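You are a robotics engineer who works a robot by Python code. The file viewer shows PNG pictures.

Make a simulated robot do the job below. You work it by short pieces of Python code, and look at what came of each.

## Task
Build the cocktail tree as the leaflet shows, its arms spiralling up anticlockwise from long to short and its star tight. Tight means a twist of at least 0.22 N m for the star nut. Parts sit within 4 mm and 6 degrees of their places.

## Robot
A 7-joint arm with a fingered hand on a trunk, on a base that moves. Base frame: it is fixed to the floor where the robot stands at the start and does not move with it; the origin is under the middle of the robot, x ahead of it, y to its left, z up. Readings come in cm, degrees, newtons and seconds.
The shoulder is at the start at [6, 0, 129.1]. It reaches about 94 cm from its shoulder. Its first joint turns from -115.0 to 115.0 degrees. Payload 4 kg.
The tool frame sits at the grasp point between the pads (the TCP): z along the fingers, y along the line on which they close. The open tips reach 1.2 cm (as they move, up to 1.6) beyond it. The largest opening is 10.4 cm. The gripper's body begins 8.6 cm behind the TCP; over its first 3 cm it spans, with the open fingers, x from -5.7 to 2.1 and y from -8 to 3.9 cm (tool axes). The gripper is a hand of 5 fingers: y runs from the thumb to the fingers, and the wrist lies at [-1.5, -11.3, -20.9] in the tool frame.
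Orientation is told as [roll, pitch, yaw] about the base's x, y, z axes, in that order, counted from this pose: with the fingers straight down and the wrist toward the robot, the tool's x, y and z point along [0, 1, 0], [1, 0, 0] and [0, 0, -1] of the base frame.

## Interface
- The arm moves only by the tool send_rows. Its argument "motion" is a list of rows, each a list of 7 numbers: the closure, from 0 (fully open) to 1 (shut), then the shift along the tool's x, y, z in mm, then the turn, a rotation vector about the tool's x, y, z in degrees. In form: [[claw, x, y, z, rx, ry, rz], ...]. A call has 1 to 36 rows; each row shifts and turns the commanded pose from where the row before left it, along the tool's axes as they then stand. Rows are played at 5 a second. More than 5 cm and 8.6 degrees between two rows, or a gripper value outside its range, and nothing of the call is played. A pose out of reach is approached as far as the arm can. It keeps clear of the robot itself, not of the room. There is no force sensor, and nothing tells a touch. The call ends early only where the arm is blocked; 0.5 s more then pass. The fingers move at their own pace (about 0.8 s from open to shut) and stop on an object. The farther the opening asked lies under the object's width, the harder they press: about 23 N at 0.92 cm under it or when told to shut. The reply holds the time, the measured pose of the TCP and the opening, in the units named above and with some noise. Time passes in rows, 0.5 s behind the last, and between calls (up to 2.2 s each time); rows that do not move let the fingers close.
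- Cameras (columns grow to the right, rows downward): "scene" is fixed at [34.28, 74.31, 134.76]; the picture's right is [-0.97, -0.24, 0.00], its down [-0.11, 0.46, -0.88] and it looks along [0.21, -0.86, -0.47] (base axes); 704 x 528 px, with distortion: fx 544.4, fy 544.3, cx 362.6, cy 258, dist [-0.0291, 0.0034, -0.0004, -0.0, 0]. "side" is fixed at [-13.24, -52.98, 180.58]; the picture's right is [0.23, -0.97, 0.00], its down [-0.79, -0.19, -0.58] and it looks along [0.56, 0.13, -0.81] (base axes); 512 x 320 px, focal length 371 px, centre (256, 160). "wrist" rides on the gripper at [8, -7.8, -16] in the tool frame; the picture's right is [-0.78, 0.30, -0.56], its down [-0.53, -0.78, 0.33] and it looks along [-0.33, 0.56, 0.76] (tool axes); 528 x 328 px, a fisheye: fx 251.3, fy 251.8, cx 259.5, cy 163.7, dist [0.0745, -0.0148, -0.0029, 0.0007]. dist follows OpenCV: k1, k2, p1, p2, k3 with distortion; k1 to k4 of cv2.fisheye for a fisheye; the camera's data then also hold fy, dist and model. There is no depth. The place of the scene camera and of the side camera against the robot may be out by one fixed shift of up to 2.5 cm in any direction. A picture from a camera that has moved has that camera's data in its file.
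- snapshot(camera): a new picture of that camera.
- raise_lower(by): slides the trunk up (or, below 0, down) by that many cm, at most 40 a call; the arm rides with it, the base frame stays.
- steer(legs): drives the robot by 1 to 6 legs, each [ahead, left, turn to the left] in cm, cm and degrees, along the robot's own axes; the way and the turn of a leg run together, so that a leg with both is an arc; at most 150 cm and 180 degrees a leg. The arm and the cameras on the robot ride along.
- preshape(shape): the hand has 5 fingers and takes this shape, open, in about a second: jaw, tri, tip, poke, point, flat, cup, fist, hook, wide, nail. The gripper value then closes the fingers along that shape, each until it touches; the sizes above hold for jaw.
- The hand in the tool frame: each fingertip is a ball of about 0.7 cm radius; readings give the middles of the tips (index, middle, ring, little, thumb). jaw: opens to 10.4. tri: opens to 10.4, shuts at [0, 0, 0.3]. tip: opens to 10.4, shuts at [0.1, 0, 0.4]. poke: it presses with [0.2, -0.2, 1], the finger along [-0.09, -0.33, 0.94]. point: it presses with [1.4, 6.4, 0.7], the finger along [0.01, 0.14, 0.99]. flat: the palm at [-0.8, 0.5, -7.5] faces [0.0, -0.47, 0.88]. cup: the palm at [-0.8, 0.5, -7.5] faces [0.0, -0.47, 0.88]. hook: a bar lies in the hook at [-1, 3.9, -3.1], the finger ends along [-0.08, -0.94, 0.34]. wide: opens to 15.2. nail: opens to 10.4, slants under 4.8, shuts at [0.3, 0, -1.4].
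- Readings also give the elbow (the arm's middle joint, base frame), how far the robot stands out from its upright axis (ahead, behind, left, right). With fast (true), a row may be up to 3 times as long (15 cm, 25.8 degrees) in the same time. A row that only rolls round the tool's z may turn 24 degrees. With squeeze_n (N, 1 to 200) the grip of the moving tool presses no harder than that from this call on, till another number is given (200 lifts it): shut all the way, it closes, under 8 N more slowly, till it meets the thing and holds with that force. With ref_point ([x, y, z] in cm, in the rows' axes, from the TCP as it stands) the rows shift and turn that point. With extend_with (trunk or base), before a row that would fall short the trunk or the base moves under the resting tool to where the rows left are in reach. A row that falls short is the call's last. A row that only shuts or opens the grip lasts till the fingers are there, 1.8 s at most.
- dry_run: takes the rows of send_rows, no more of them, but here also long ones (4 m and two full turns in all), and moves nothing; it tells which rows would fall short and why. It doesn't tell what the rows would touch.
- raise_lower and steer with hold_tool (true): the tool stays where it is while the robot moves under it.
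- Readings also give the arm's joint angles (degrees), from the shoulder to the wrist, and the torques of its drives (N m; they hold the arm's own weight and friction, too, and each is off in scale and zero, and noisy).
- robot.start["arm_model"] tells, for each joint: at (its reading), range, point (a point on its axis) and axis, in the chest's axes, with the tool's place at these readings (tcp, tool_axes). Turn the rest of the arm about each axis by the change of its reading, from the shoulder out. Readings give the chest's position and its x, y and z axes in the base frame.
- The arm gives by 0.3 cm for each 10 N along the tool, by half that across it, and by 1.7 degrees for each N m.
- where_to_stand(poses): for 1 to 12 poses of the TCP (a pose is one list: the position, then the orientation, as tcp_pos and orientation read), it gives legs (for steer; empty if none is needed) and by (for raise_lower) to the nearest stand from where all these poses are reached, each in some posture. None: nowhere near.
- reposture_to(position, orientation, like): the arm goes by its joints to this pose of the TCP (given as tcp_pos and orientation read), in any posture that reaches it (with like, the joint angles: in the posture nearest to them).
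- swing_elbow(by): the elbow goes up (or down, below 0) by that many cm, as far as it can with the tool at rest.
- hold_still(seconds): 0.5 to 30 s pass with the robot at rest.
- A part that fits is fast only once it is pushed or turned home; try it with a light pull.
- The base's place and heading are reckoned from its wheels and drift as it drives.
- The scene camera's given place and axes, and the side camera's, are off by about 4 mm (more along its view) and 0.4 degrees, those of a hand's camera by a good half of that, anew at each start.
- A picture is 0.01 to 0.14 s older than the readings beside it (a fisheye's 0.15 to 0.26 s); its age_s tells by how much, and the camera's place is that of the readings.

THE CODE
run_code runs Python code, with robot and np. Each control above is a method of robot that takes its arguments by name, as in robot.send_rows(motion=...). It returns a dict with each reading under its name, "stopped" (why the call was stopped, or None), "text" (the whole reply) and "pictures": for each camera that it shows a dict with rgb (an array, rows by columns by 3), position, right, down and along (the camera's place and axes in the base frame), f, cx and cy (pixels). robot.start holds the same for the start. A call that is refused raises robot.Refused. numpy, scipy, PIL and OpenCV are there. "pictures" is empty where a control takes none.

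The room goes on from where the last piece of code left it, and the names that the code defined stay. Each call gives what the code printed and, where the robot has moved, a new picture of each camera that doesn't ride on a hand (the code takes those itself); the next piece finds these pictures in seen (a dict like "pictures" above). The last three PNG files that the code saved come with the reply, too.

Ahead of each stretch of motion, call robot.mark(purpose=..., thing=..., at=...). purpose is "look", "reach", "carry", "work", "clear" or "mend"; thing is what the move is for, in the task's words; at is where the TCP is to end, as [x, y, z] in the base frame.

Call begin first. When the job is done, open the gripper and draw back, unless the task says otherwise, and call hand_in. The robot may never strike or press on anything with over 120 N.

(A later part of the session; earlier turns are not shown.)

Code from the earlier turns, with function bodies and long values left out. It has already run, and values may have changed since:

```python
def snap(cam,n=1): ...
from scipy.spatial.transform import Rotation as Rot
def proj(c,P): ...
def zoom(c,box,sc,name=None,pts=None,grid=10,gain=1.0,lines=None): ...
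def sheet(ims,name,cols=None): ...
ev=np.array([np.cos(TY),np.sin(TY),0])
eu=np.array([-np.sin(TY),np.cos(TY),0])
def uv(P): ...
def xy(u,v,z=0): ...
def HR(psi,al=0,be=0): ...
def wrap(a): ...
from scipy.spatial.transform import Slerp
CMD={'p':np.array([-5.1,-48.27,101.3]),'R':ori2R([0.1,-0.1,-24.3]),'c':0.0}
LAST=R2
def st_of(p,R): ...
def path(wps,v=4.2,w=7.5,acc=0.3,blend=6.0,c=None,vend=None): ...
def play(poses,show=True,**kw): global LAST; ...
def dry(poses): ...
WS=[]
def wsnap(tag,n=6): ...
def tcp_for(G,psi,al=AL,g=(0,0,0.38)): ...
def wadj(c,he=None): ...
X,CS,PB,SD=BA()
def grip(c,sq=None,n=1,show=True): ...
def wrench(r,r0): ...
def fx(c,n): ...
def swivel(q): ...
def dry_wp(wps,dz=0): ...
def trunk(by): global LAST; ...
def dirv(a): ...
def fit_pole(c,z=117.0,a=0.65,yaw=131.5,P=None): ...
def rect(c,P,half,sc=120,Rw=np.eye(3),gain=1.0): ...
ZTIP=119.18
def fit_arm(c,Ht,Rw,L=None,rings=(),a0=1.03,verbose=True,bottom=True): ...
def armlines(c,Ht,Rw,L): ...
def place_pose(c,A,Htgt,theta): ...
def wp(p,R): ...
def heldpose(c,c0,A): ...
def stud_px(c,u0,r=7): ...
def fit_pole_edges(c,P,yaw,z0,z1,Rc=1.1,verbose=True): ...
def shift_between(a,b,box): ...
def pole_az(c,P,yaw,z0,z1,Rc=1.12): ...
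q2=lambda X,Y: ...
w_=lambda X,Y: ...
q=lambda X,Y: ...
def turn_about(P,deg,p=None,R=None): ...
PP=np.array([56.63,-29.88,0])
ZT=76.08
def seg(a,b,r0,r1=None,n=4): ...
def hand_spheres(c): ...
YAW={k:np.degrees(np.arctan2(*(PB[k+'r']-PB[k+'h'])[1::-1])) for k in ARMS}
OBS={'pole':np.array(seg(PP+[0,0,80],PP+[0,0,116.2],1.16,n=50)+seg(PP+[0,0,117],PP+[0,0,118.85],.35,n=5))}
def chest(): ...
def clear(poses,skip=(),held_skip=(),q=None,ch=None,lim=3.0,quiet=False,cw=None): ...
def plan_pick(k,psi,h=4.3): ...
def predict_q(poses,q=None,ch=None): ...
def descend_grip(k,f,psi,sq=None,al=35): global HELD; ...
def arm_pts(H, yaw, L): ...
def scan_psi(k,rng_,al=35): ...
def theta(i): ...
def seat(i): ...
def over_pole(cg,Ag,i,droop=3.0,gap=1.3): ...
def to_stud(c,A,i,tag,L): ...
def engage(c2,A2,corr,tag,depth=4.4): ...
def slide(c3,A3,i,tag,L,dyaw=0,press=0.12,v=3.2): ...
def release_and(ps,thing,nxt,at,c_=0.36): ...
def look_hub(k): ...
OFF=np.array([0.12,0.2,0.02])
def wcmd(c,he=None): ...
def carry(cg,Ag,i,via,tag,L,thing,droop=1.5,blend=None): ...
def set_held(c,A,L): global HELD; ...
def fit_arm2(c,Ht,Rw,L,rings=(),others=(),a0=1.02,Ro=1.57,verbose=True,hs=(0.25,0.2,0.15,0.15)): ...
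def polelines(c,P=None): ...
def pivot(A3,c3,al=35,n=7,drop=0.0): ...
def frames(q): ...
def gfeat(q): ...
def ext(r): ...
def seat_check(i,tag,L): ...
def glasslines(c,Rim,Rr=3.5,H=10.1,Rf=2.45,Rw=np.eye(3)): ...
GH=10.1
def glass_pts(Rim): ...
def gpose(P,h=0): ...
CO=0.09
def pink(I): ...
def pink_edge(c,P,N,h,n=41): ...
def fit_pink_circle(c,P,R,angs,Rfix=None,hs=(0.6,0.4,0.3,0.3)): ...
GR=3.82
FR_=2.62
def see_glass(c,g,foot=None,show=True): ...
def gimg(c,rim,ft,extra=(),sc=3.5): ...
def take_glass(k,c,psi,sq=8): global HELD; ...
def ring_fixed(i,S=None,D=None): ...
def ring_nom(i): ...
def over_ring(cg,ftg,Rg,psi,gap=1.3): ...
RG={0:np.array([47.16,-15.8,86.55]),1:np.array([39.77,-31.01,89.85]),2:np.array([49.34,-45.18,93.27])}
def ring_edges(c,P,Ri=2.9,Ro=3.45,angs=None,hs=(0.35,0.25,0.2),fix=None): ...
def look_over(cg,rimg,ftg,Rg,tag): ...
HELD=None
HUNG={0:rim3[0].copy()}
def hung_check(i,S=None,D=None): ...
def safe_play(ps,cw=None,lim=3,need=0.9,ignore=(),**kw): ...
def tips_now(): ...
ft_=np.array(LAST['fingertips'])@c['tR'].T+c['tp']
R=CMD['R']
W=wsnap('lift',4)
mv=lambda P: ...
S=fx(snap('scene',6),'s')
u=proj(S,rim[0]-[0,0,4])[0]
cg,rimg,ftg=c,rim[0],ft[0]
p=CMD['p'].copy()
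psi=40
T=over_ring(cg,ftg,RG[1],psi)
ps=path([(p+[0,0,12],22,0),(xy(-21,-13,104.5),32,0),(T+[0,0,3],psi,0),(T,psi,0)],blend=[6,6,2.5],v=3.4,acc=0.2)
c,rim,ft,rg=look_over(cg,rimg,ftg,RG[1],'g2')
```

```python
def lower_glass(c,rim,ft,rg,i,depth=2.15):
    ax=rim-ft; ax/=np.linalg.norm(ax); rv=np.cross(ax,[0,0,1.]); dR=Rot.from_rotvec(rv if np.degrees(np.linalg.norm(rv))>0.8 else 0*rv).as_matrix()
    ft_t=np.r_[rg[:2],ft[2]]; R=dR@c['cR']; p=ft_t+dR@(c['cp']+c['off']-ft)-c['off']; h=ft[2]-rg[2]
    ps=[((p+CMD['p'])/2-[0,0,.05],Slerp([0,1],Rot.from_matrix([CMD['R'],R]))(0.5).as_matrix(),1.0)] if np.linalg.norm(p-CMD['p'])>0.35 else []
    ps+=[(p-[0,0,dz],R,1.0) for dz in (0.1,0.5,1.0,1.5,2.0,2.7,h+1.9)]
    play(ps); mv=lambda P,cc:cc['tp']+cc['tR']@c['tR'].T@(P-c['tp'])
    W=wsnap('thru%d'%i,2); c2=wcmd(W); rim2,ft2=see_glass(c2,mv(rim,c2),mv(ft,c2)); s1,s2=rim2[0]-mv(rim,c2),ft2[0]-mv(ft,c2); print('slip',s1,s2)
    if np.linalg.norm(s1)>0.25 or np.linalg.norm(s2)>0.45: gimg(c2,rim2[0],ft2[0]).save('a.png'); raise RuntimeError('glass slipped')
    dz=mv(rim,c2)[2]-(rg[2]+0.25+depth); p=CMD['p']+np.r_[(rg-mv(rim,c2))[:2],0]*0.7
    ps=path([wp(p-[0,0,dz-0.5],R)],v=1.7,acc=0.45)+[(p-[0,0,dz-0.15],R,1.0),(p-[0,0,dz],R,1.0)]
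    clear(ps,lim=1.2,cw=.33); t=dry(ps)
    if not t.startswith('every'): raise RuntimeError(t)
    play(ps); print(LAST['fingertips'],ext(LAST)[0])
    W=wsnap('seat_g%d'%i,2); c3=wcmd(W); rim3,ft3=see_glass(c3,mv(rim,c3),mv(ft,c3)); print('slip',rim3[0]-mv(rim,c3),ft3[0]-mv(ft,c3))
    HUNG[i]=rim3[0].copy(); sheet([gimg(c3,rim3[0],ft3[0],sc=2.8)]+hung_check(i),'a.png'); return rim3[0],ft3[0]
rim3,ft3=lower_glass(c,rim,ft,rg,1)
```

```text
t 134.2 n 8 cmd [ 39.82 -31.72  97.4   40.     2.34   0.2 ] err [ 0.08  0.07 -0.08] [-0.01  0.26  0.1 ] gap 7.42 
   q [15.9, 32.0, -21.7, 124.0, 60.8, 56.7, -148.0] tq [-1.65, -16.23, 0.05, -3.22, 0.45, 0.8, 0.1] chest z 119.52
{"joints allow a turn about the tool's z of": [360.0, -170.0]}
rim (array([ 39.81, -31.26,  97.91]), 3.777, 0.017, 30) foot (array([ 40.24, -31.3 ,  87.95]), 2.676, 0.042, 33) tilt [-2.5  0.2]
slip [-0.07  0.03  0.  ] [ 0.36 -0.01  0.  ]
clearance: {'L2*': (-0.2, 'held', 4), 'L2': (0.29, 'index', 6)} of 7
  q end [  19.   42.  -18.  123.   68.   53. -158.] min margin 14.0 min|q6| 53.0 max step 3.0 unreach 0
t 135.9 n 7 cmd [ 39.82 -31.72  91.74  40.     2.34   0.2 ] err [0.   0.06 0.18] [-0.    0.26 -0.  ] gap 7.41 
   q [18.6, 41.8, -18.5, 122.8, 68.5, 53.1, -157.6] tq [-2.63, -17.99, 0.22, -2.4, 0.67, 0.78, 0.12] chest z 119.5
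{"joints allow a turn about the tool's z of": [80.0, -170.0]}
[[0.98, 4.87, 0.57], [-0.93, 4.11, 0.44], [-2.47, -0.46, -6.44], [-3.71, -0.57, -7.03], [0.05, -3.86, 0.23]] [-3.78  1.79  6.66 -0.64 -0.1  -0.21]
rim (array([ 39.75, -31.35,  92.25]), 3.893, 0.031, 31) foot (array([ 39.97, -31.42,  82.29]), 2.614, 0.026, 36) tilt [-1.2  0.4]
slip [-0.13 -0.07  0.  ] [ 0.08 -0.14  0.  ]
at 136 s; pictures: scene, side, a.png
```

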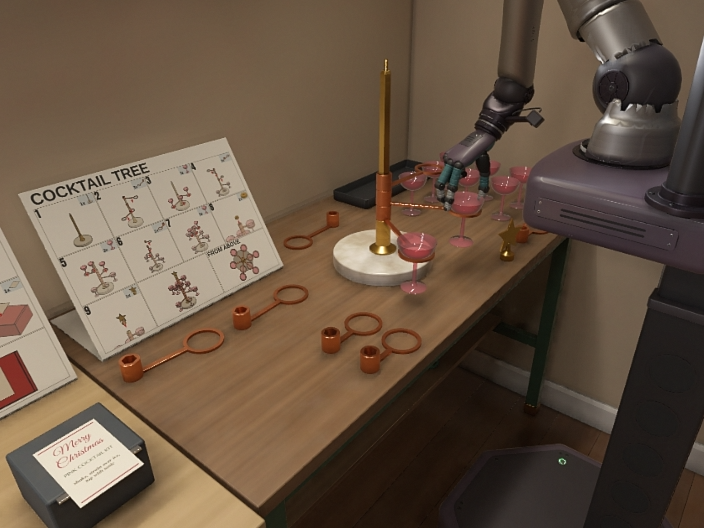

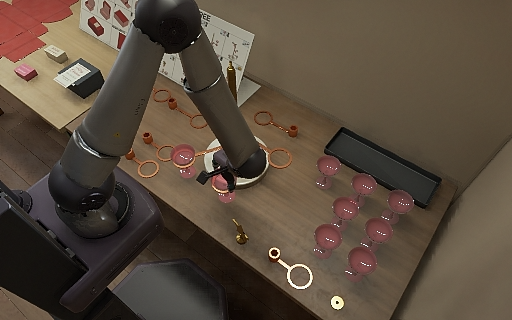

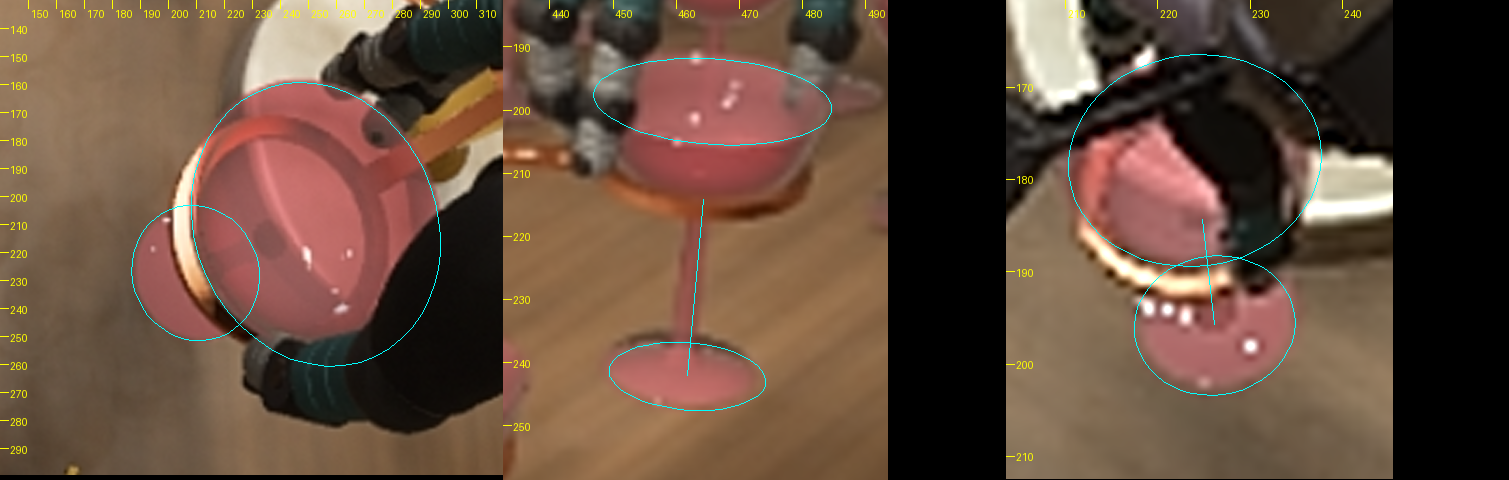

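```python
def leave_glass(i,wps,k,psi,thing,nxt,blend):
    global HELD
    HELD=None; OBS['G%d'%(i+1)]=glass_pts(HUNG[i]); Tp=gpose(PB[k],2.9)
    ps=path(wps+[(Tp+[0,0,8],psi,0),(Tp,psi,0)],blend=blend,c=CO); r=clear(ps,lim=3); t=dry(ps+[(Tp-[0,0,2.9],HR(psi),CO)]); clear([(gpose(PB[k]),HR(psi),CO)])
    if not t.startswith('every') or min(v[0] for v in r.values())<0.45: raise RuntimeError(t)
    release_and(ps,thing,nxt,Tp-[0,0,2.9],c_=CO)
    W=wsnap('pre'+k,4); return wcmd(W)
p=CMD['p'].copy(); s=st_of(p,CMD['R'])
c=leave_glass(1,[(p+[0,0,8],s[3],0),(xy(-22,0,101),15,0)],'g31',0,'second glass','third glass',[4,8,5])
ims=hung_check(1); sheet(ims,'b.png')
cg,rimg,ftg=take_glass('g31',c,0)
```

```text
clearance: {'G2': (0.73, 'index', 0), 'L2': (1.5, 'middle', 0), 'g31': (1.84, 'index', 14)} of 15
  q end [  20.   68.  -28.   70.   83.   53. -111.] min margin 15.0 min|q6| 53.0 max step 7.0 unreach 0
clearance: {'g31': (0.88, 'index', 0)} of 1
  q end [  25.   70.  -19.   68.   77.   47. -112.] min margin 60.0 min|q6| 47.0 max step 0 unreach 0
{"joints allow a turn about the tool's z of": [80.0, -170.0]}
t 140.8 n 15 cmd [ 55.48 -59.8   88.58  -0.     0.     0.  ] err [ 0.04  0.08 -0.  ] [-0.1 -0.2 -0. ] gap 9.59 
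   q [23.2, 66.7, -21.7, 70.9, 77.8, 49.5, -110.4] tq [-0.94, -28.81, -0.73, -4.35, 0.85, 0.16, 0.1] chest z 119.34
{"joints allow a turn about the tool's z of": [180.0, -70.0]}
rim (array([ 55.32, -59.4 ,  86.18]), 3.741, 0.035, 26) foot (array([ 55.41, -59.46,  76.23]), 2.609, 0.025, 39) tilt [-0.5  0.4]
t 142.0 n 4 cmd [ 55.24 -59.63  85.68  -0.     0.     0.  ] err [ 0.04  0.03 -0.05] [-0.1 -0.2 -0. ] gap 9.58 
   q [24.4, 69.8, -19.9, 70.0, 79.2, 47.8, -113.2] tq [-1.33, -29.22, -1.11, -3.82, 0.83, 0.21, 0.14] chest z 119.34
{"joints allow a turn about the tool's z of": [180.0, -70.0]}
rim (array([ 55.49, -59.54,  86.18]), 3.823, 0.033, 18) foot (array([ 55.51, -59.52,  76.23]), 2.627, 0.018, 40) tilt [-0.1 -0.1]
t 144.5 n 1 cmd [ 55.24 -59.63  85.68  -0.     0.     0.  ] err [ 0.04  0.02 -0.07] [-0.1 -0.2 -0. ] gap 7.49 
   q [24.4, 69.8, -19.9, 70.0, 79.2, 47.7, -113.3] tq [-2.21, -29.97, -1.13, -4.55, 0.77, 0.27, 0.13] chest z 119.33
{"joints allow a turn about the tool's z of": [180.0, -70.0]}
[[0.83, 4.77, 0.63], [-0.84, 4.12, 0.44], [-2.46, -0.52, -6.47], [-3.54, -0.66, -6.94], [-0.07, -3.89, 0.37]]
rim (array([ 55.68, -59.54,  86.18]), 3.82, 0.045, 23) foot (array([ 55.63, -59.56,  76.23]), 2.657, 0.018, 41) tilt [0.3 0.1]
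at 145 s; pictures: scene, side, b.png, a.png
```

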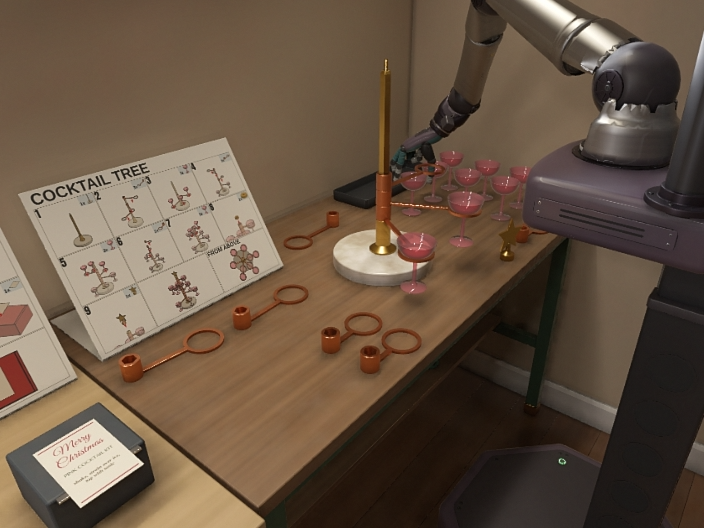

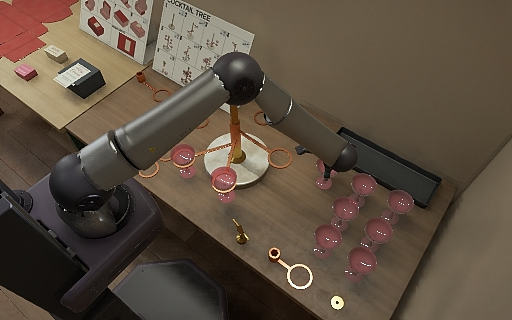

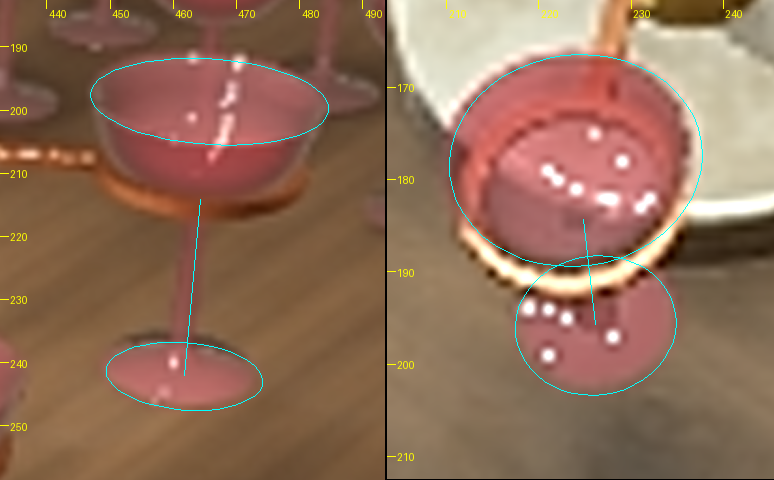

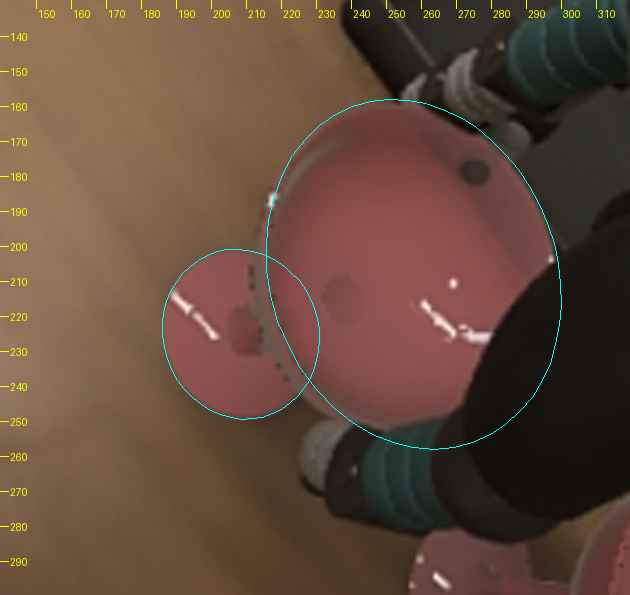

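```python
p=CMD['p'].copy(); psi=10; T=over_ring(cg,ftg,RG[2],psi)+[0,-0.1,0]
ps=path([(p+[0,0,T[2]-p[2]+3],3,0),(T+[0,0,2.5],psi,0),(T,psi,0)],blend=[7,2.3],v=3.4,acc=0.2)
print(dry(ps+[(T-[0,0,z],HR(psi),1) for z in (3,6,9.3)]))
robot.mark(purpose='carry',thing='third glass',at=(T-[0,0,9]).round(1).tolist())
safe_play(ps,cw=.3); print(LAST['fingertips'])
c,rim,ft,rg=look_over(cg,rimg,ftg,RG[2],'g3')
```

```text
every row is in reach
clearance: {'table*': (0.43, 'held', 0), 'L3*': (0.91, 'held', 15)} of 16
  q end [  16.   32.  -23.  104.   65.   53. -114.] min margin 48.0 min|q6| 49.0 max step 7.0 unreach 0
t 148.1 n 16 cmd [ 48.94 -45.4  104.4   10.     0.     0.  ] err [ 0.08  0.3  -0.03] [ 0.26  0.25 -0.1 ] gap 7.49 
   q [12.7, 32.5, -27.4, 104.6, 66.8, 54.3, -114.7] tq [-1.39, -19.68, -0.79, -4.67, 0.97, 0.28, 0.15] chest z 119.44
{"joints allow a turn about the tool's z of": [60.0, -150.0]}
[[0.83, 4.77, 0.63], [-0.84, 4.12, 0.44], [-2.47, -0.56, -6.51], [-3.71, -0.5, -7.14], [-0.07, -3.89, 0.37]]
rim (array([ 49.34, -45.24, 104.9 ]), 3.822, 0.022, 28) foot (array([ 49.38, -45.5 ,  94.95]), 2.619, 0.02, 40) tilt [-0.2  1.5]
slip rim [-0.04  0.02  0.  ] foot [ 0.04 -0.22  0.  ] 
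ring (array([ 49.45, -45.25,  93.27]), np.float64(3.191732551130531), np.float64(0.012073091203337417), np.int64(41)) expected [ 49.34 -45.18  93.27] foot-ring [-0.07 -0.25  1.68]
at 148 s; pictures: scene, side, a.png
```

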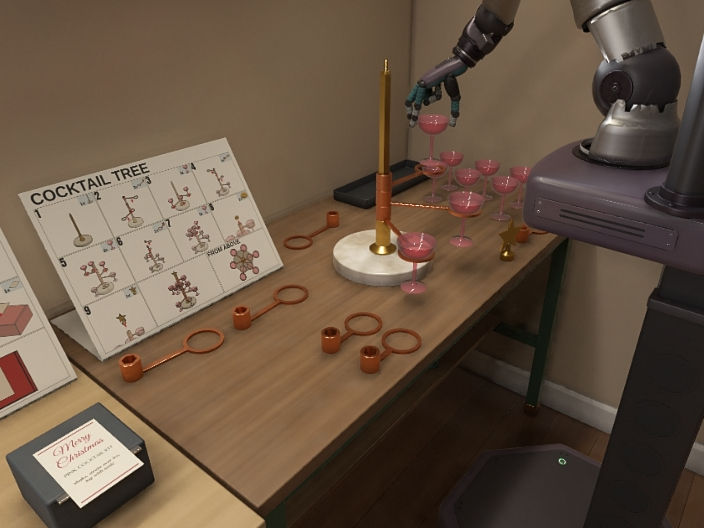

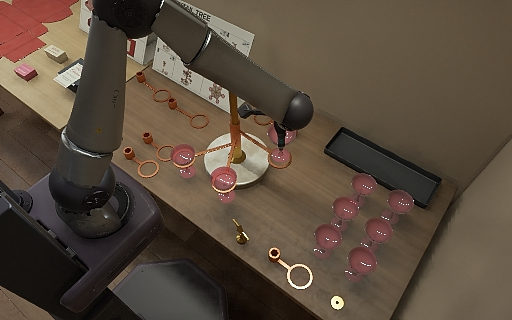

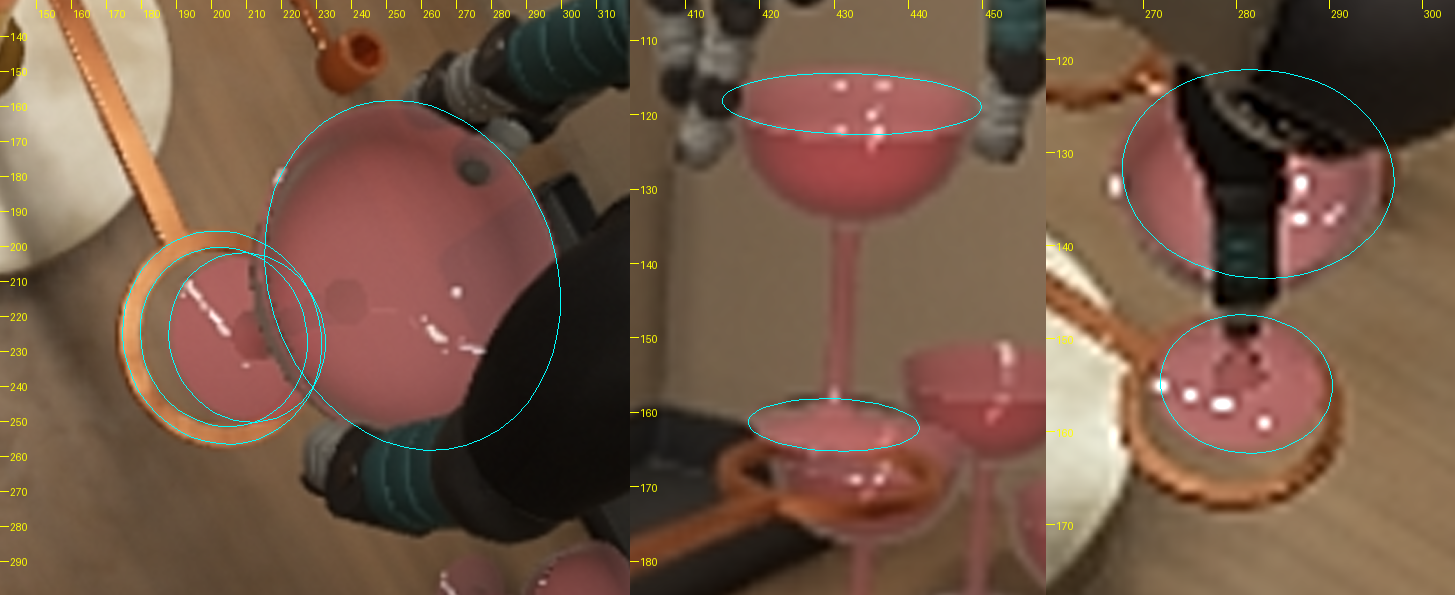

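```python
rim3,ft3=lower_glass(c,rim,ft,rg,2,depth=2.22)
```

```text
t 150.1 n 7 cmd [ 49.04 -45.4  100.83  10.     1.55  -0.06] err [-0.04  0.23  0.04] [ 0.22  0.2  -0.2 ] gap 7.49 
   q [14.0, 37.6, -26.4, 104.4, 71.2, 54.1, -119.1] tq [-1.73, -21.51, -0.73, -4.3, 0.83, 0.46, 0.05] chest z 119.43
{"joints allow a turn about the tool's z of": [360.0, -160.0]}
rim (array([ 49.42, -45.23, 101.32]), 3.821, 0.026, 29) foot (array([ 49.73, -45.51,  91.37]), 2.625, 0.055, 40) tilt [-1.8  1.6]
slip [-0.03  0.02  0.  ] [ 0.28 -0.26  0.  ]
clearance: {'L3*': (-0.27, 'held', 4), 'L3': (0.43, 'index', 6)} of 7
  q end [  17.   45.  -23.  104.   78.   51. -127.] min margin 45.0 min|q6| 51.0 max step 2.0 unreach 0
t 151.9 n 7 cmd [ 49.04 -45.4   95.24  10.     1.55  -0.06] err [-0.04  0.17 -0.05] [ 0.22  0.2  -0.2 ] gap 7.5 
   q [17.1, 44.7, -22.3, 104.0, 77.5, 50.9, -127.1] tq [-1.39, -21.74, -0.64, -4.19, 0.67, 0.72, 0.15] chest z 119.44
{"joints allow a turn about the tool's z of": [360.0, -160.0]}
[[0.66, 4.7, 0.57], [-0.84, 4.12, 0.44], [-2.47, -0.56, -6.51], [-3.71, -0.5, -7.14], [-0.07, -3.89, 0.37]] [-1.73  2.69  2.91 -0.67  0.01 -0.35]
rim (array([ 49.35, -45.26,  95.74]), 3.823, 0.023, 31) foot (array([ 49.32, -45.18,  85.79]), 2.623, 0.025, 39) tilt [ 0.1 -0.5]
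slip [-0.1  -0.01  0.  ] [-0.13  0.07  0.  ]
at 153 s; pictures: scene, side, a.png
```

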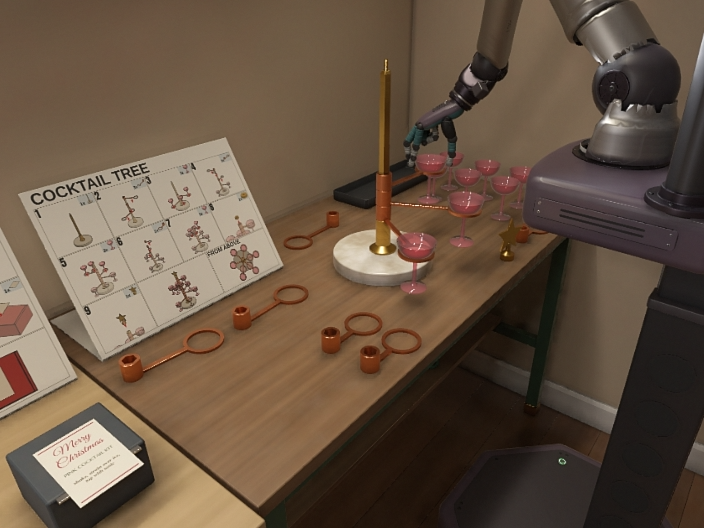

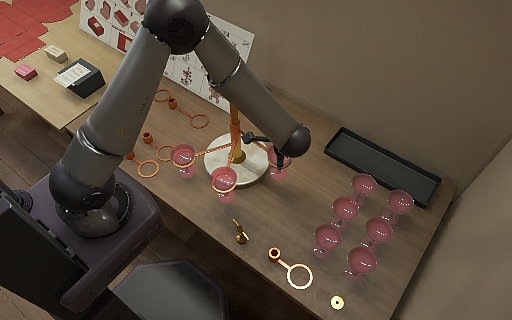

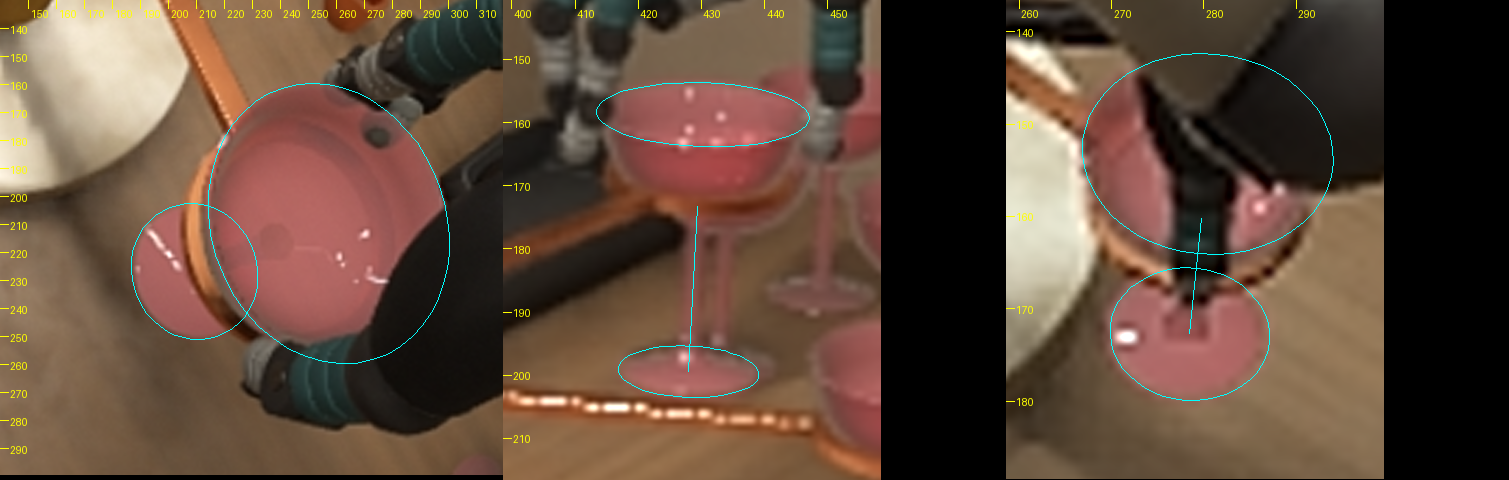

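```python
HELD=None; OBS['G3']=glass_pts(HUNG[2])
for k in ('M1','M2','M3','S1','S2','S3'): print(k,PB[k+'h'],uv(PB[k+'h']),round(YAW[k],1))
def test(wps,shift=(0,0,0),label=''):
    sh=np.array(shift,float); ps=path([(np.array(w[0])-sh,)+tuple(w[1:]) for w in wps],v=6,w=10,acc=1,blend=2,c=.36)
    pq=predict_q(ps); t=dry(ps); idx=[int(np.argmin([np.linalg.norm(q[0]-(np.array(w[0])-sh))+abs(wrap(st_of(q[0],q[1])[3]-w[1]))*.1 for q in ps])) for w in wps]
    print(label,t[:130]); 
    for j in idx[1:]: print('      ',None if pq[j] is None else (pq[j][0].round(),pq[j][2]))
def cyc2(k,pp,i,al=35):
    P=tcp_for(np.r_[PB[k+'h'][:2],78],pp,al); pl=pp+wrap(theta(i)-YAW[k]); mid=(P+PP)/2; mid[2]=124
    return [(xy(-10,-8,126),-20,20),(P+[0,0,25],pp,al),(P,pp,al),(mid,(pp+pl)/2,al),(PP+[0,0,123],pl,al),(PP+[0,0,seat(i)+2.2],pl,35)]
test(cyc2('M1',-80,3),(0,0,-18),'M1 -80, trunk-18')
test(cyc2('M1',-120,3),20*eu+5*ev,'M1 -120, base moved')
test(cyc2('M2',-111,4),(0,0,0),'M2 -111')
test(cyc2('M2',-111,4),20*eu+5*ev,'M2 -111, base moved')
test(cyc2('M3',0,5),(0,0,0),'M3 0')
```

```text
M1 [86.79 18.38 79.52] [56.29  7.82 79.52] -119.9
M2 [75.99  0.81 79.51] [35.84  5.14 79.51] -111.2
M3 [ 73.38 -45.9   79.51] [-7.86 21.83 79.51] 67.3
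S1 [50.47  6.58 79.51] [ 30.69 -20.52  79.51] -114.0
S2 [58.23  3.16 79.52] [ 30.74 -12.03  79.52] -113.9
S3 [ 26.8  -48.9   79.51] [-29.62 -19.47  79.51] -114.5
M1 -80, trunk-18 every row is in reach
       None
       (array([-59.,  79.,   0.,  32., -53.,  67., 147.]), np.int64(0))
       (array([-32.,   5.,   0.,  79., -17.,  50.,  71.]), np.int64(0))
       (array([ 22.,   4.,  -0.,  86.,  47.,  73., -25.]), np.int64(0))
       (array([ 22.,  15.,   0., 110.,  62.,  52., -57.]), np.int64(0))
M1 -120, base moved would fall short: row 34, 35, 36 (row 34: joint 2, 3 at its end (1 is at the shoulder); short by 2.7 cm and 0.0 degrees; another p
       (array([ 99., -72., 122.,  63.,   7.,  75., 150.]), np.int64(-54))
       (array([113., -93., 149.,  44., -10.,  71., 174.]), np.int64(-34))
       (array([107.,   7., 136., 119., -61.,  50., 138.]), np.int64(6))
       (array([110.,  71., 111., 115., -69.,  51.,  56.]), np.int64(84))
       (array([ 107.,   85.,   79.,  122., -106.,   30.,   68.]), np.int64(80))
M2 -111 every row is in reach
       (array([-53.,  55.,   0.,  69., -50.,  76., 172.]), np.int64(0))
       (array([-58.,  86., -11.,  51., -40.,  65., 180.]), np.int64(-12))
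       (array([-16.,   0.,   0., 114.,  -4.,  17.,  54.]), np.int64(0))
       (array([ 21.,  18.,   0.,  95.,  53.,  71., -55.]), np.int64(0))
       (array([ 22.,  40.,  -0., 103.,  64.,  58., -84.]), np.int64(0))
M2 -111, base moved every row is in reach
       (array([-33.,  31.,   8., 115., 110., -58.,   6.]), np.int64(4))
       (array([-39.,  69.,   4.,  98., 100., -54.,  33.]), np.int64(4))
       (array([ 49.,  -8.,  24., 121.,  56.,  37., -25.]), np.int64(-4))
       (array([ 45.,  28.,   0.,  80.,  46.,  91., -66.]), np.int64(0))
       (array([ 45.,  48.,  -0.,  87.,  47.,  75., -87.]), np.int64(0))
M3 0 every row is in reach
       (array([ 11.,  72., -32.,  42.,  82.,  81., -57.]), np.int64(-30))
       (array([ 20., 107., -29.,   7.,  83.,  71., -55.]), np.int64(-30))
       (array([ -2.,  37., -39.,  73.,  72.,  86., -54.]), np.int64(-24))
       (array([ -9.,  21., -39., 100.,  65.,  75., -62.]), np.int64(-14))
       (array([ -5.,  38., -34., 107.,  81.,  70., -85.]), np.int64(-20))
at 156 s; pictures: scene, side
```

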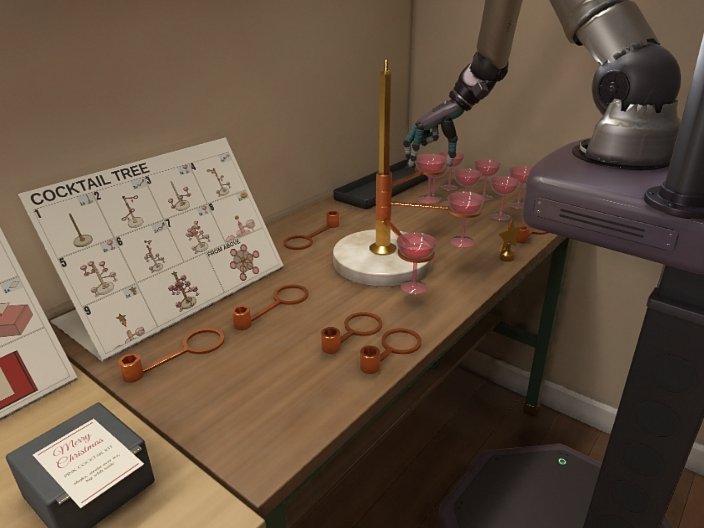

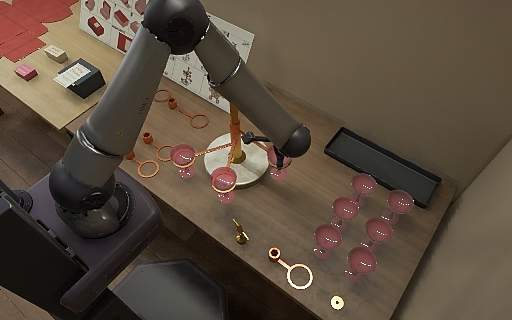

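```python
W=wsnap('chk',2); c=wcmd(W); see_glass(c,rim3,ft3)
p=CMD['p'].copy(); PSI=-82; Tp=plan_pick('M1',PSI,4.0); DT=17
ps=path([(p+[0,0,12],10,0),(xy(-6,-10,124),-20,15),(xy(22,-6,122),-55,30),(Tp+[0,0,DT+5]-3*eu,PSI,35),(Tp+[0,0,DT],PSI,35)],blend=[6,10,14,5],c=0.36)
ps=[(P,R,CO if j<4 else 0.36) for j,(P,R,_) in enumerate(ps)]
r=clear(ps,lim=4); t=dry(ps+[(Tp+[0,0,DT-4],HR(PSI,35),.36)]); print(t)
clear([(Tp-[0,0,z],HR(PSI,35),.36) for z in (0,4)],ch=chest()-[0,0,DT],lim=5)
if t.startswith('every') and min(v[0] for v in r.values())>0.45:
    release_and(ps,'third glass','first medium arm',Tp-[0,0,4],c_=CO)
    trunk(-DT)
    f=look_hub('M1'); sheet(hung_check(2),'b.png'); zoom(wcmd(WS[-1]),(0,0,528,328),2.6,'c.png')
```

```text
rim (array([ 49.38, -45.23,  95.74]), 3.823, 0.034, 31) foot (array([ 49.25, -45.25,  85.79]), 2.619, 0.026, 40) tilt [0.8 0.1]
clearance: {'G3': (0.65, 'middle', 0), 'L3': (1.88, 'index', 0)} of 28
  q end [113. -85. 140.  22. -10.  70. 137.] min margin -67.0 min|q6| 27.0 max step 35.0 unreach 0
every row is in reach
clearance: {'table': (0.7, 'middle', 1), 'M1': (1.07, 'middle', 1), 'leaflet': (3.84, 'index', 1)} of 2
  q end [-59.  87.   6.  19. 122. -73. -34.] min margin 17.0 min|q6| 73.0 max step 5.0 unreach 0
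{"joints allow a turn about the tool's z of": [360.0, -160.0]}
t 168.4 n 28 cmd [ 86.45  18.15  99.32 -82.    35.     0.  ] err [0.03 0.03 0.07] [0.28 0.14 0.1 ] gap 6.69 
   q [-52.1, 83.5, 40.1, 24.0, -90.7, 80.6, 147.4] tq [-1.5, -34.42, 1.18, -4.45, -1.09, 0.1, 0.06] chest z 119.21
{"joints allow a turn about the tool's z of": [10.0, -110.0]}
t 171.1 trunk -17 cmd [ 86.45  18.15  82.32 -82.    35.     0.  ] err [-0.04  0.17 -0.01] [0.28 0.14 0.  ] gap 6.69 
   q [-52.4, 84.0, 40.2, 23.3, -90.8, 80.6, 147.1] tq [-0.88, -34.96, 1.07, -5.2, -1.27, 0.03, 0.17] chest z 102.35 [-60.5, 38.5] None
(array([86.77, 18.73, 79.52]), np.float64(-118.93820607295217), np.float64(1.0055938307005075), np.float64(0.010083346486846237)) [86.79 18.38 79.52] -119.88386991656175
at 171 s; pictures: scene, side, a.png, b.png, c.png
```

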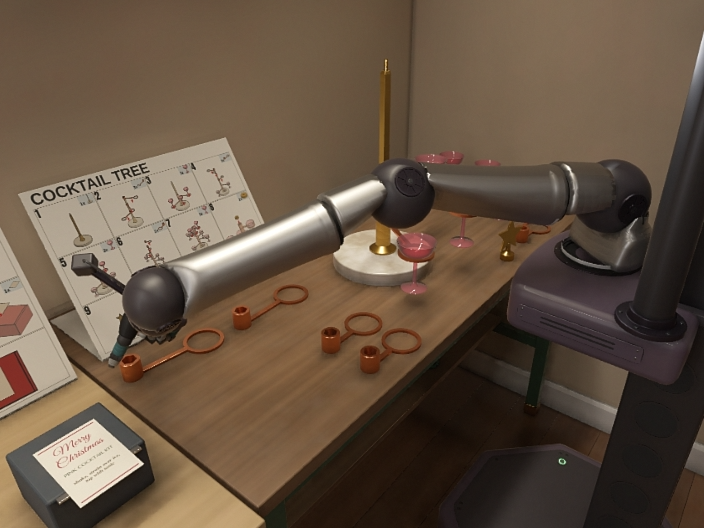

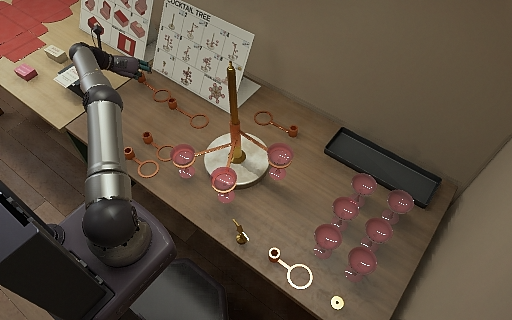

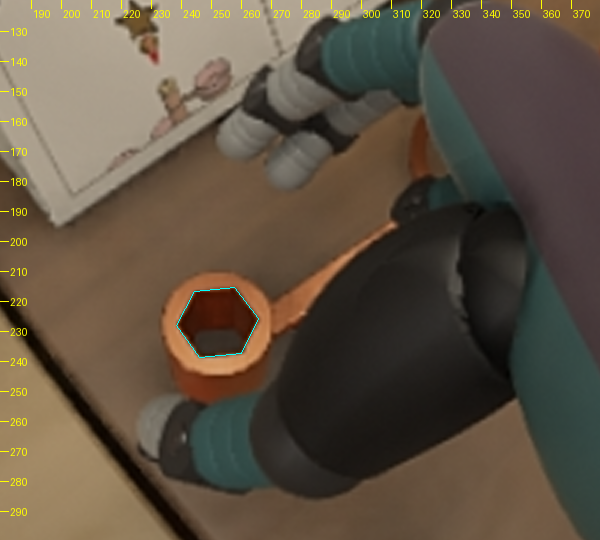

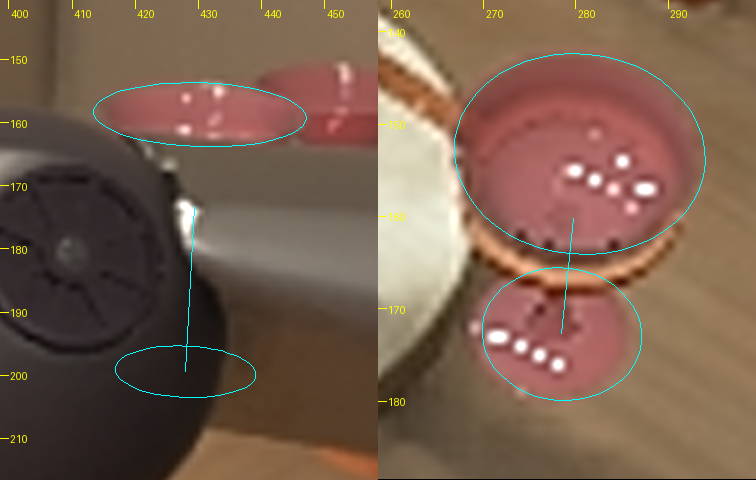

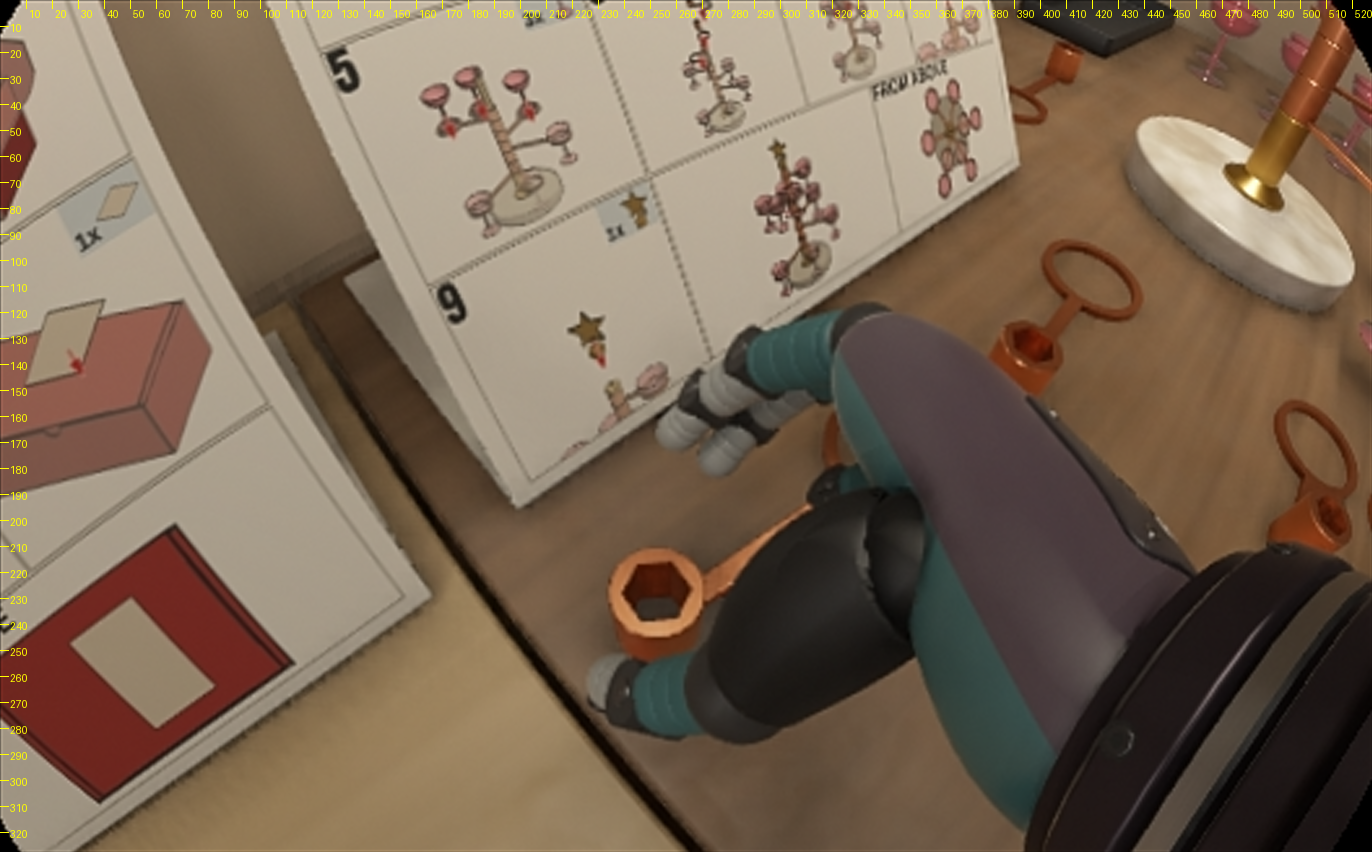

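```python
f=(f[0]+0.1*dirv(PSI+90),)+f[1:]
print(dry([(tcp_for(np.r_[f[0][:2],ZT+1.95],PSI)-OFF,HR(PSI,35),.36)]))
cg,Ag=descend_grip('M1',f,PSI,sq=200)
def offc(c,A):
    G=c['tp']+c['tR']@[0,0,.38]; s=st_of(c['tp'],c['tR']); d=A[0]-G; print('hub off centre: x %.2f y %.2f, top above G %.2f'%(d@dirv(s[3]+90),d@dirv(s[3]),d[2]))
offc(cg,Ag)
```

```text
every row is in reach
clearance: {'table': (0.7, 'middle', 4), 'M1': (0.98, 'middle', 4)} of 5
  q end [-55.  90.  40.  16. -91.  79. 146.] min margin 14.0 min|q6| 79.0 max step 2.0 unreach 0
t 172.4 n 5 cmd [ 86.53  18.52  78.32 -82.    35.     0.  ] err [-0.04  0.19 -0.03] [0.28 0.14 0.  ] gap 6.69 
   q [-54.4, 89.3, 39.0, 18.0, -90.4, 78.5, 147.1] tq [-2.01, -33.86, 0.64, -4.93, -1.19, 0.07, 0.11] chest z 102.34
{"joints allow a turn about the tool's z of": [0.0, -100.0]}
t 174.9 n 1 cmd [ 86.53  18.52  78.32 -82.    35.     0.  ] err [-0.04  0.17 -0.08] [0.07 0.21 0.1 ] gap 2.48 
   q [-54.4, 89.3, 39.0, 17.9, -90.4, 78.5, 147.1] tq [-2.25, -35.34, 0.84, -4.65, -1.25, 0.06, 0.18] chest z 102.34
{"joints allow a turn about the tool's z of": [0.0, -100.0]}
(array([86.74, 18.82, 79.52]), np.float64(-118.84069197125206), np.float64(1.002492665545161), np.float64(0.00897032733273473)) (array([86.79, 18.87, 79.52]), np.float64(-118.17229811366958), np.float64(1.0223651177223672), np.float64(0.009483320362901674)) [[0.91, 1.71, 0.36], [-0.88, 1.82, 0.4], [-2.51, -0.59, -6.11], [-3.62, -0.75, -6.62], [0.04, -2.15, 0.24]]
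hub top [86.8  18.87 79.51] yaw,droop,roll [-118.49   -0.34    0.61] da -0.010 cost 7.7 n 59
hub off centre: x -0.06 y -0.13, top above G 1.48
at 175 s; pictures: scene, side, a.png
```

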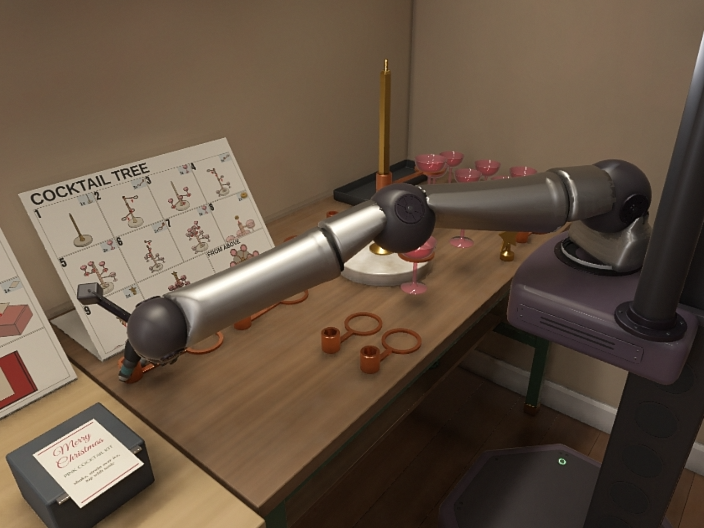

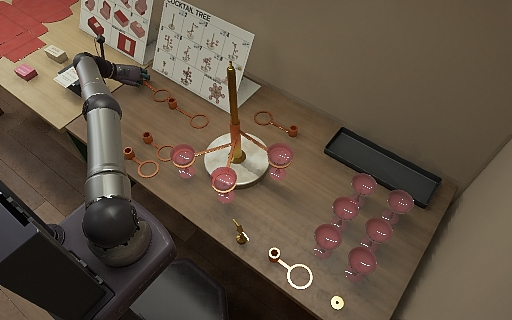

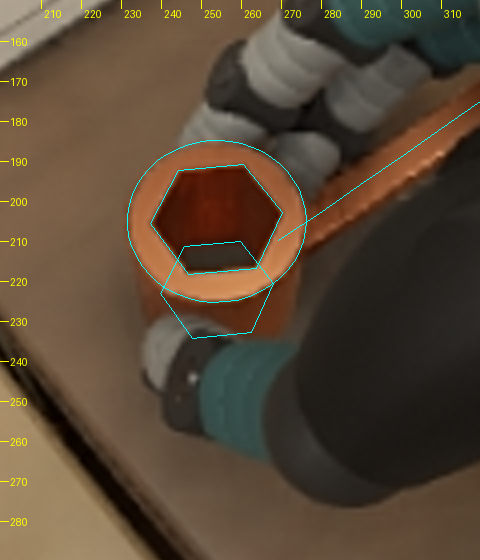

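```python
robot.mark(purpose='carry',thing='first medium arm',at=[56.6,-30.0,99.0])
trunk(DT); print(LAST['fingertips'])
W=wsnap('liftM1',3); c=wcmd(W); A=fit_arm(c,*heldpose(c,cg,Ag)); offc(c,A)
zoom(c,(200,150,320,290),4,'a.png',lines=armlines(c,*A,12.9))
```

```text
t 177.3 trunk 17 cmd [ 86.53  18.52  95.32 -82.    35.     0.  ] err [  0.04   0.06 -15.4 ] [ 0.3   0.04 -0.1 ] gap 2.23 
   q [-54.1, 87.5, 37.9, 19.3, -89.0, 78.9, 147.0] tq [-2.18, -36.21, 0.8, -5.12, -1.57, 0.17, 0.06] chest z 102.72 [-60.7, 38.3] None
[[0.82, 1.72, 0.36], [-0.93, 1.76, 0.4], [-2.54, -0.48, -6.48], [-3.7, -0.47, -7.17], [-0.03, -2.1, 0.28]]
hub top [86.67 18.83 96.51] yaw,droop,roll [-122.68    5.61    2.9 ] da -0.010 cost 5.7 n 57
hub off centre: x -0.19 y -0.11, top above G 1.48
at 177 s; pictures: scene, side, a.png
```

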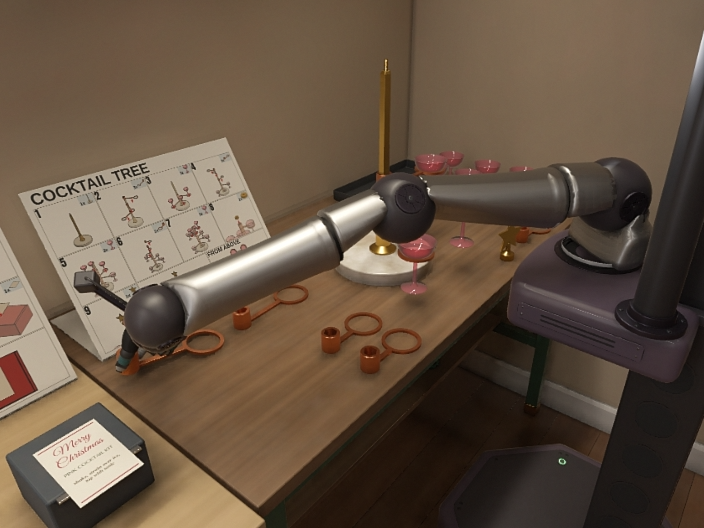

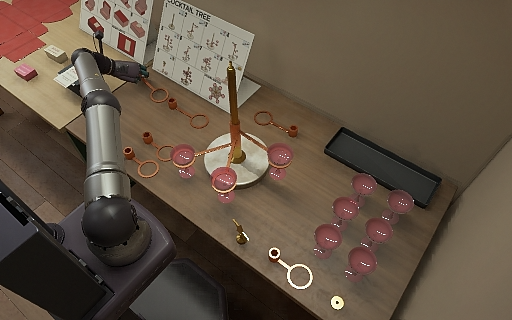

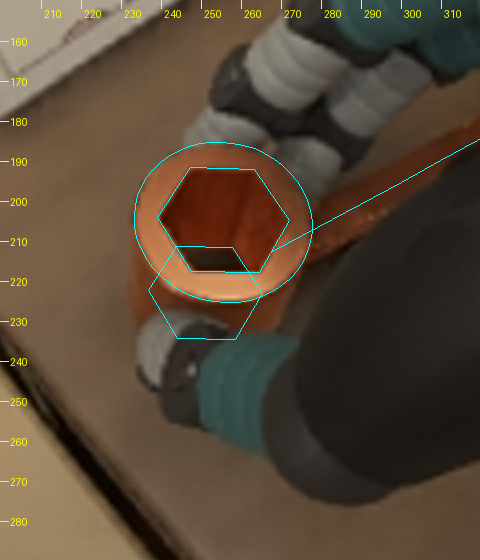

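```python
print(LAST['text']); print(ext(LAST))
```

```text
time: 177.3
tcp_pos: [86.57, 18.58, 79.92]
orientation: [35.0, 0.3, -82.1]
finger_gap: 2.23
shape: tri
fingertips: [[0.82, 1.72, 0.36], [-0.93, 1.76, 0.4], [-2.54, -0.48, -6.48], [-3.7, -0.47, -7.17], [-0.03, -2.1, 0.28]]
joint angles: [-54.1, 87.5, 37.9, 19.3, -89.0, 78.9, 147.0]
joint torques: [-2.18, -36.21, 0.8, -5.12, -1.57, 0.17, 0.06]
elbow: [46.28, 5.18, 103.96]
out of reach, approached as far as the arm can: row 1
trunk travel left (down, up): [-60.7, 38.3]
robot x, y, heading: [10.76, -9.84, -24.3]
stands out: [60.6, 27.6, 64.9, 27.6]
chest position: [10.81, -9.72, 102.72]
chest axes: [[0.9116, -0.4111, -0.0016], [0.4111, 0.9116, -0.0029], [0.0026, 0.002, 1.0]]
(array([ 1.2 , -0.13, -2.87,  0.15,  0.19, -0.16]), array([-0.34, -2.34,  0.  , -0.24, -0.69,  0.01, -0.03]))
at 177 s; pictures: none, as the robot has not moved
```

```python
CMD['p']=np.array([86.58,18.45,79.95]); WS[-1]['cp']=CMD['p'].copy(); c=wcmd(WS[-1]); A=fit_arm(c,*heldpose(c,cg,Ag)); cg2,Ag2=c,A
set_held(c,A,12.9)
p=CMD['p'].copy(); pl=PSI+wrap(theta(3)-(-118.3)); T=tcp_for(PP+[0,0,ZTIP+2+5.0],pl,25)
ps=path([(p+[-3,-1.3,15],PSI,35),(xy(30,-2,127),-55,32),(T+3*eu+[0,0,1.5],pl-2,25),(T,pl,25)],blend=[8,16,2.5],acc=0.3); 
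safe_play(ps,cw=.75,lim=5,ignore=('table',)); print(LAST['fingertips'])
W=wsnap('topM1',4); c=wcmd(W); S=fx(snap('scene',4),'s'); D=fx(snap('side',4),'d')
A0=heldpose(c,cg2,Ag2)
sheet([zoom(c,(190,90,350,290),3.3,lines=armlines(c,*A0,12.9)),zoom(D,(180,0,320,100),5,lines=armlines(D,*A0,12.9)),zoom(S,(320,0,440,100),5,gain=1.3,lines=armlines(S,*A0,12.9))],'a.png')
```

```text
hub top [86.72 18.76 81.14] yaw,droop,roll [-122.68    5.61    2.9 ] da -0.010 cost 5.7 n 57
clearance: {'table*': (0.74, 'held', 0), 'M2*': (2.62, 'held', 1), 'table': (3.15, 'middle', 0)} of 24
  q end [ 17.   2.  -0.  76.  34.  74. -15.] min margin 12.0 min|q6| 56.0 max step 19.0 unreach 0
t 183.6 n 24 cmd [ 56.58 -30.03 126.52 -19.6   25.    -0.  ] err [ 0.    0.   -0.31] [ 0.16  0.15 -0.1 ] gap 2.17 
   q [37.5, 1.9, 21.0, 76.9, 33.2, 73.3, -14.5] tq [-2.07, -12.05, 0.23, -7.34, 1.2, -1.01, 0.12] chest z 102.64
{"joints allow a turn about the tool's z of": [90.0, -100.0]}
[[0.82, 1.72, 0.36], [-0.9, 1.73, 0.36], [-2.54, -0.48, -6.48], [-3.7, -0.47, -7.17], [0.06, -2.09, 0.36]]
at 184 s; pictures: scene, side
```

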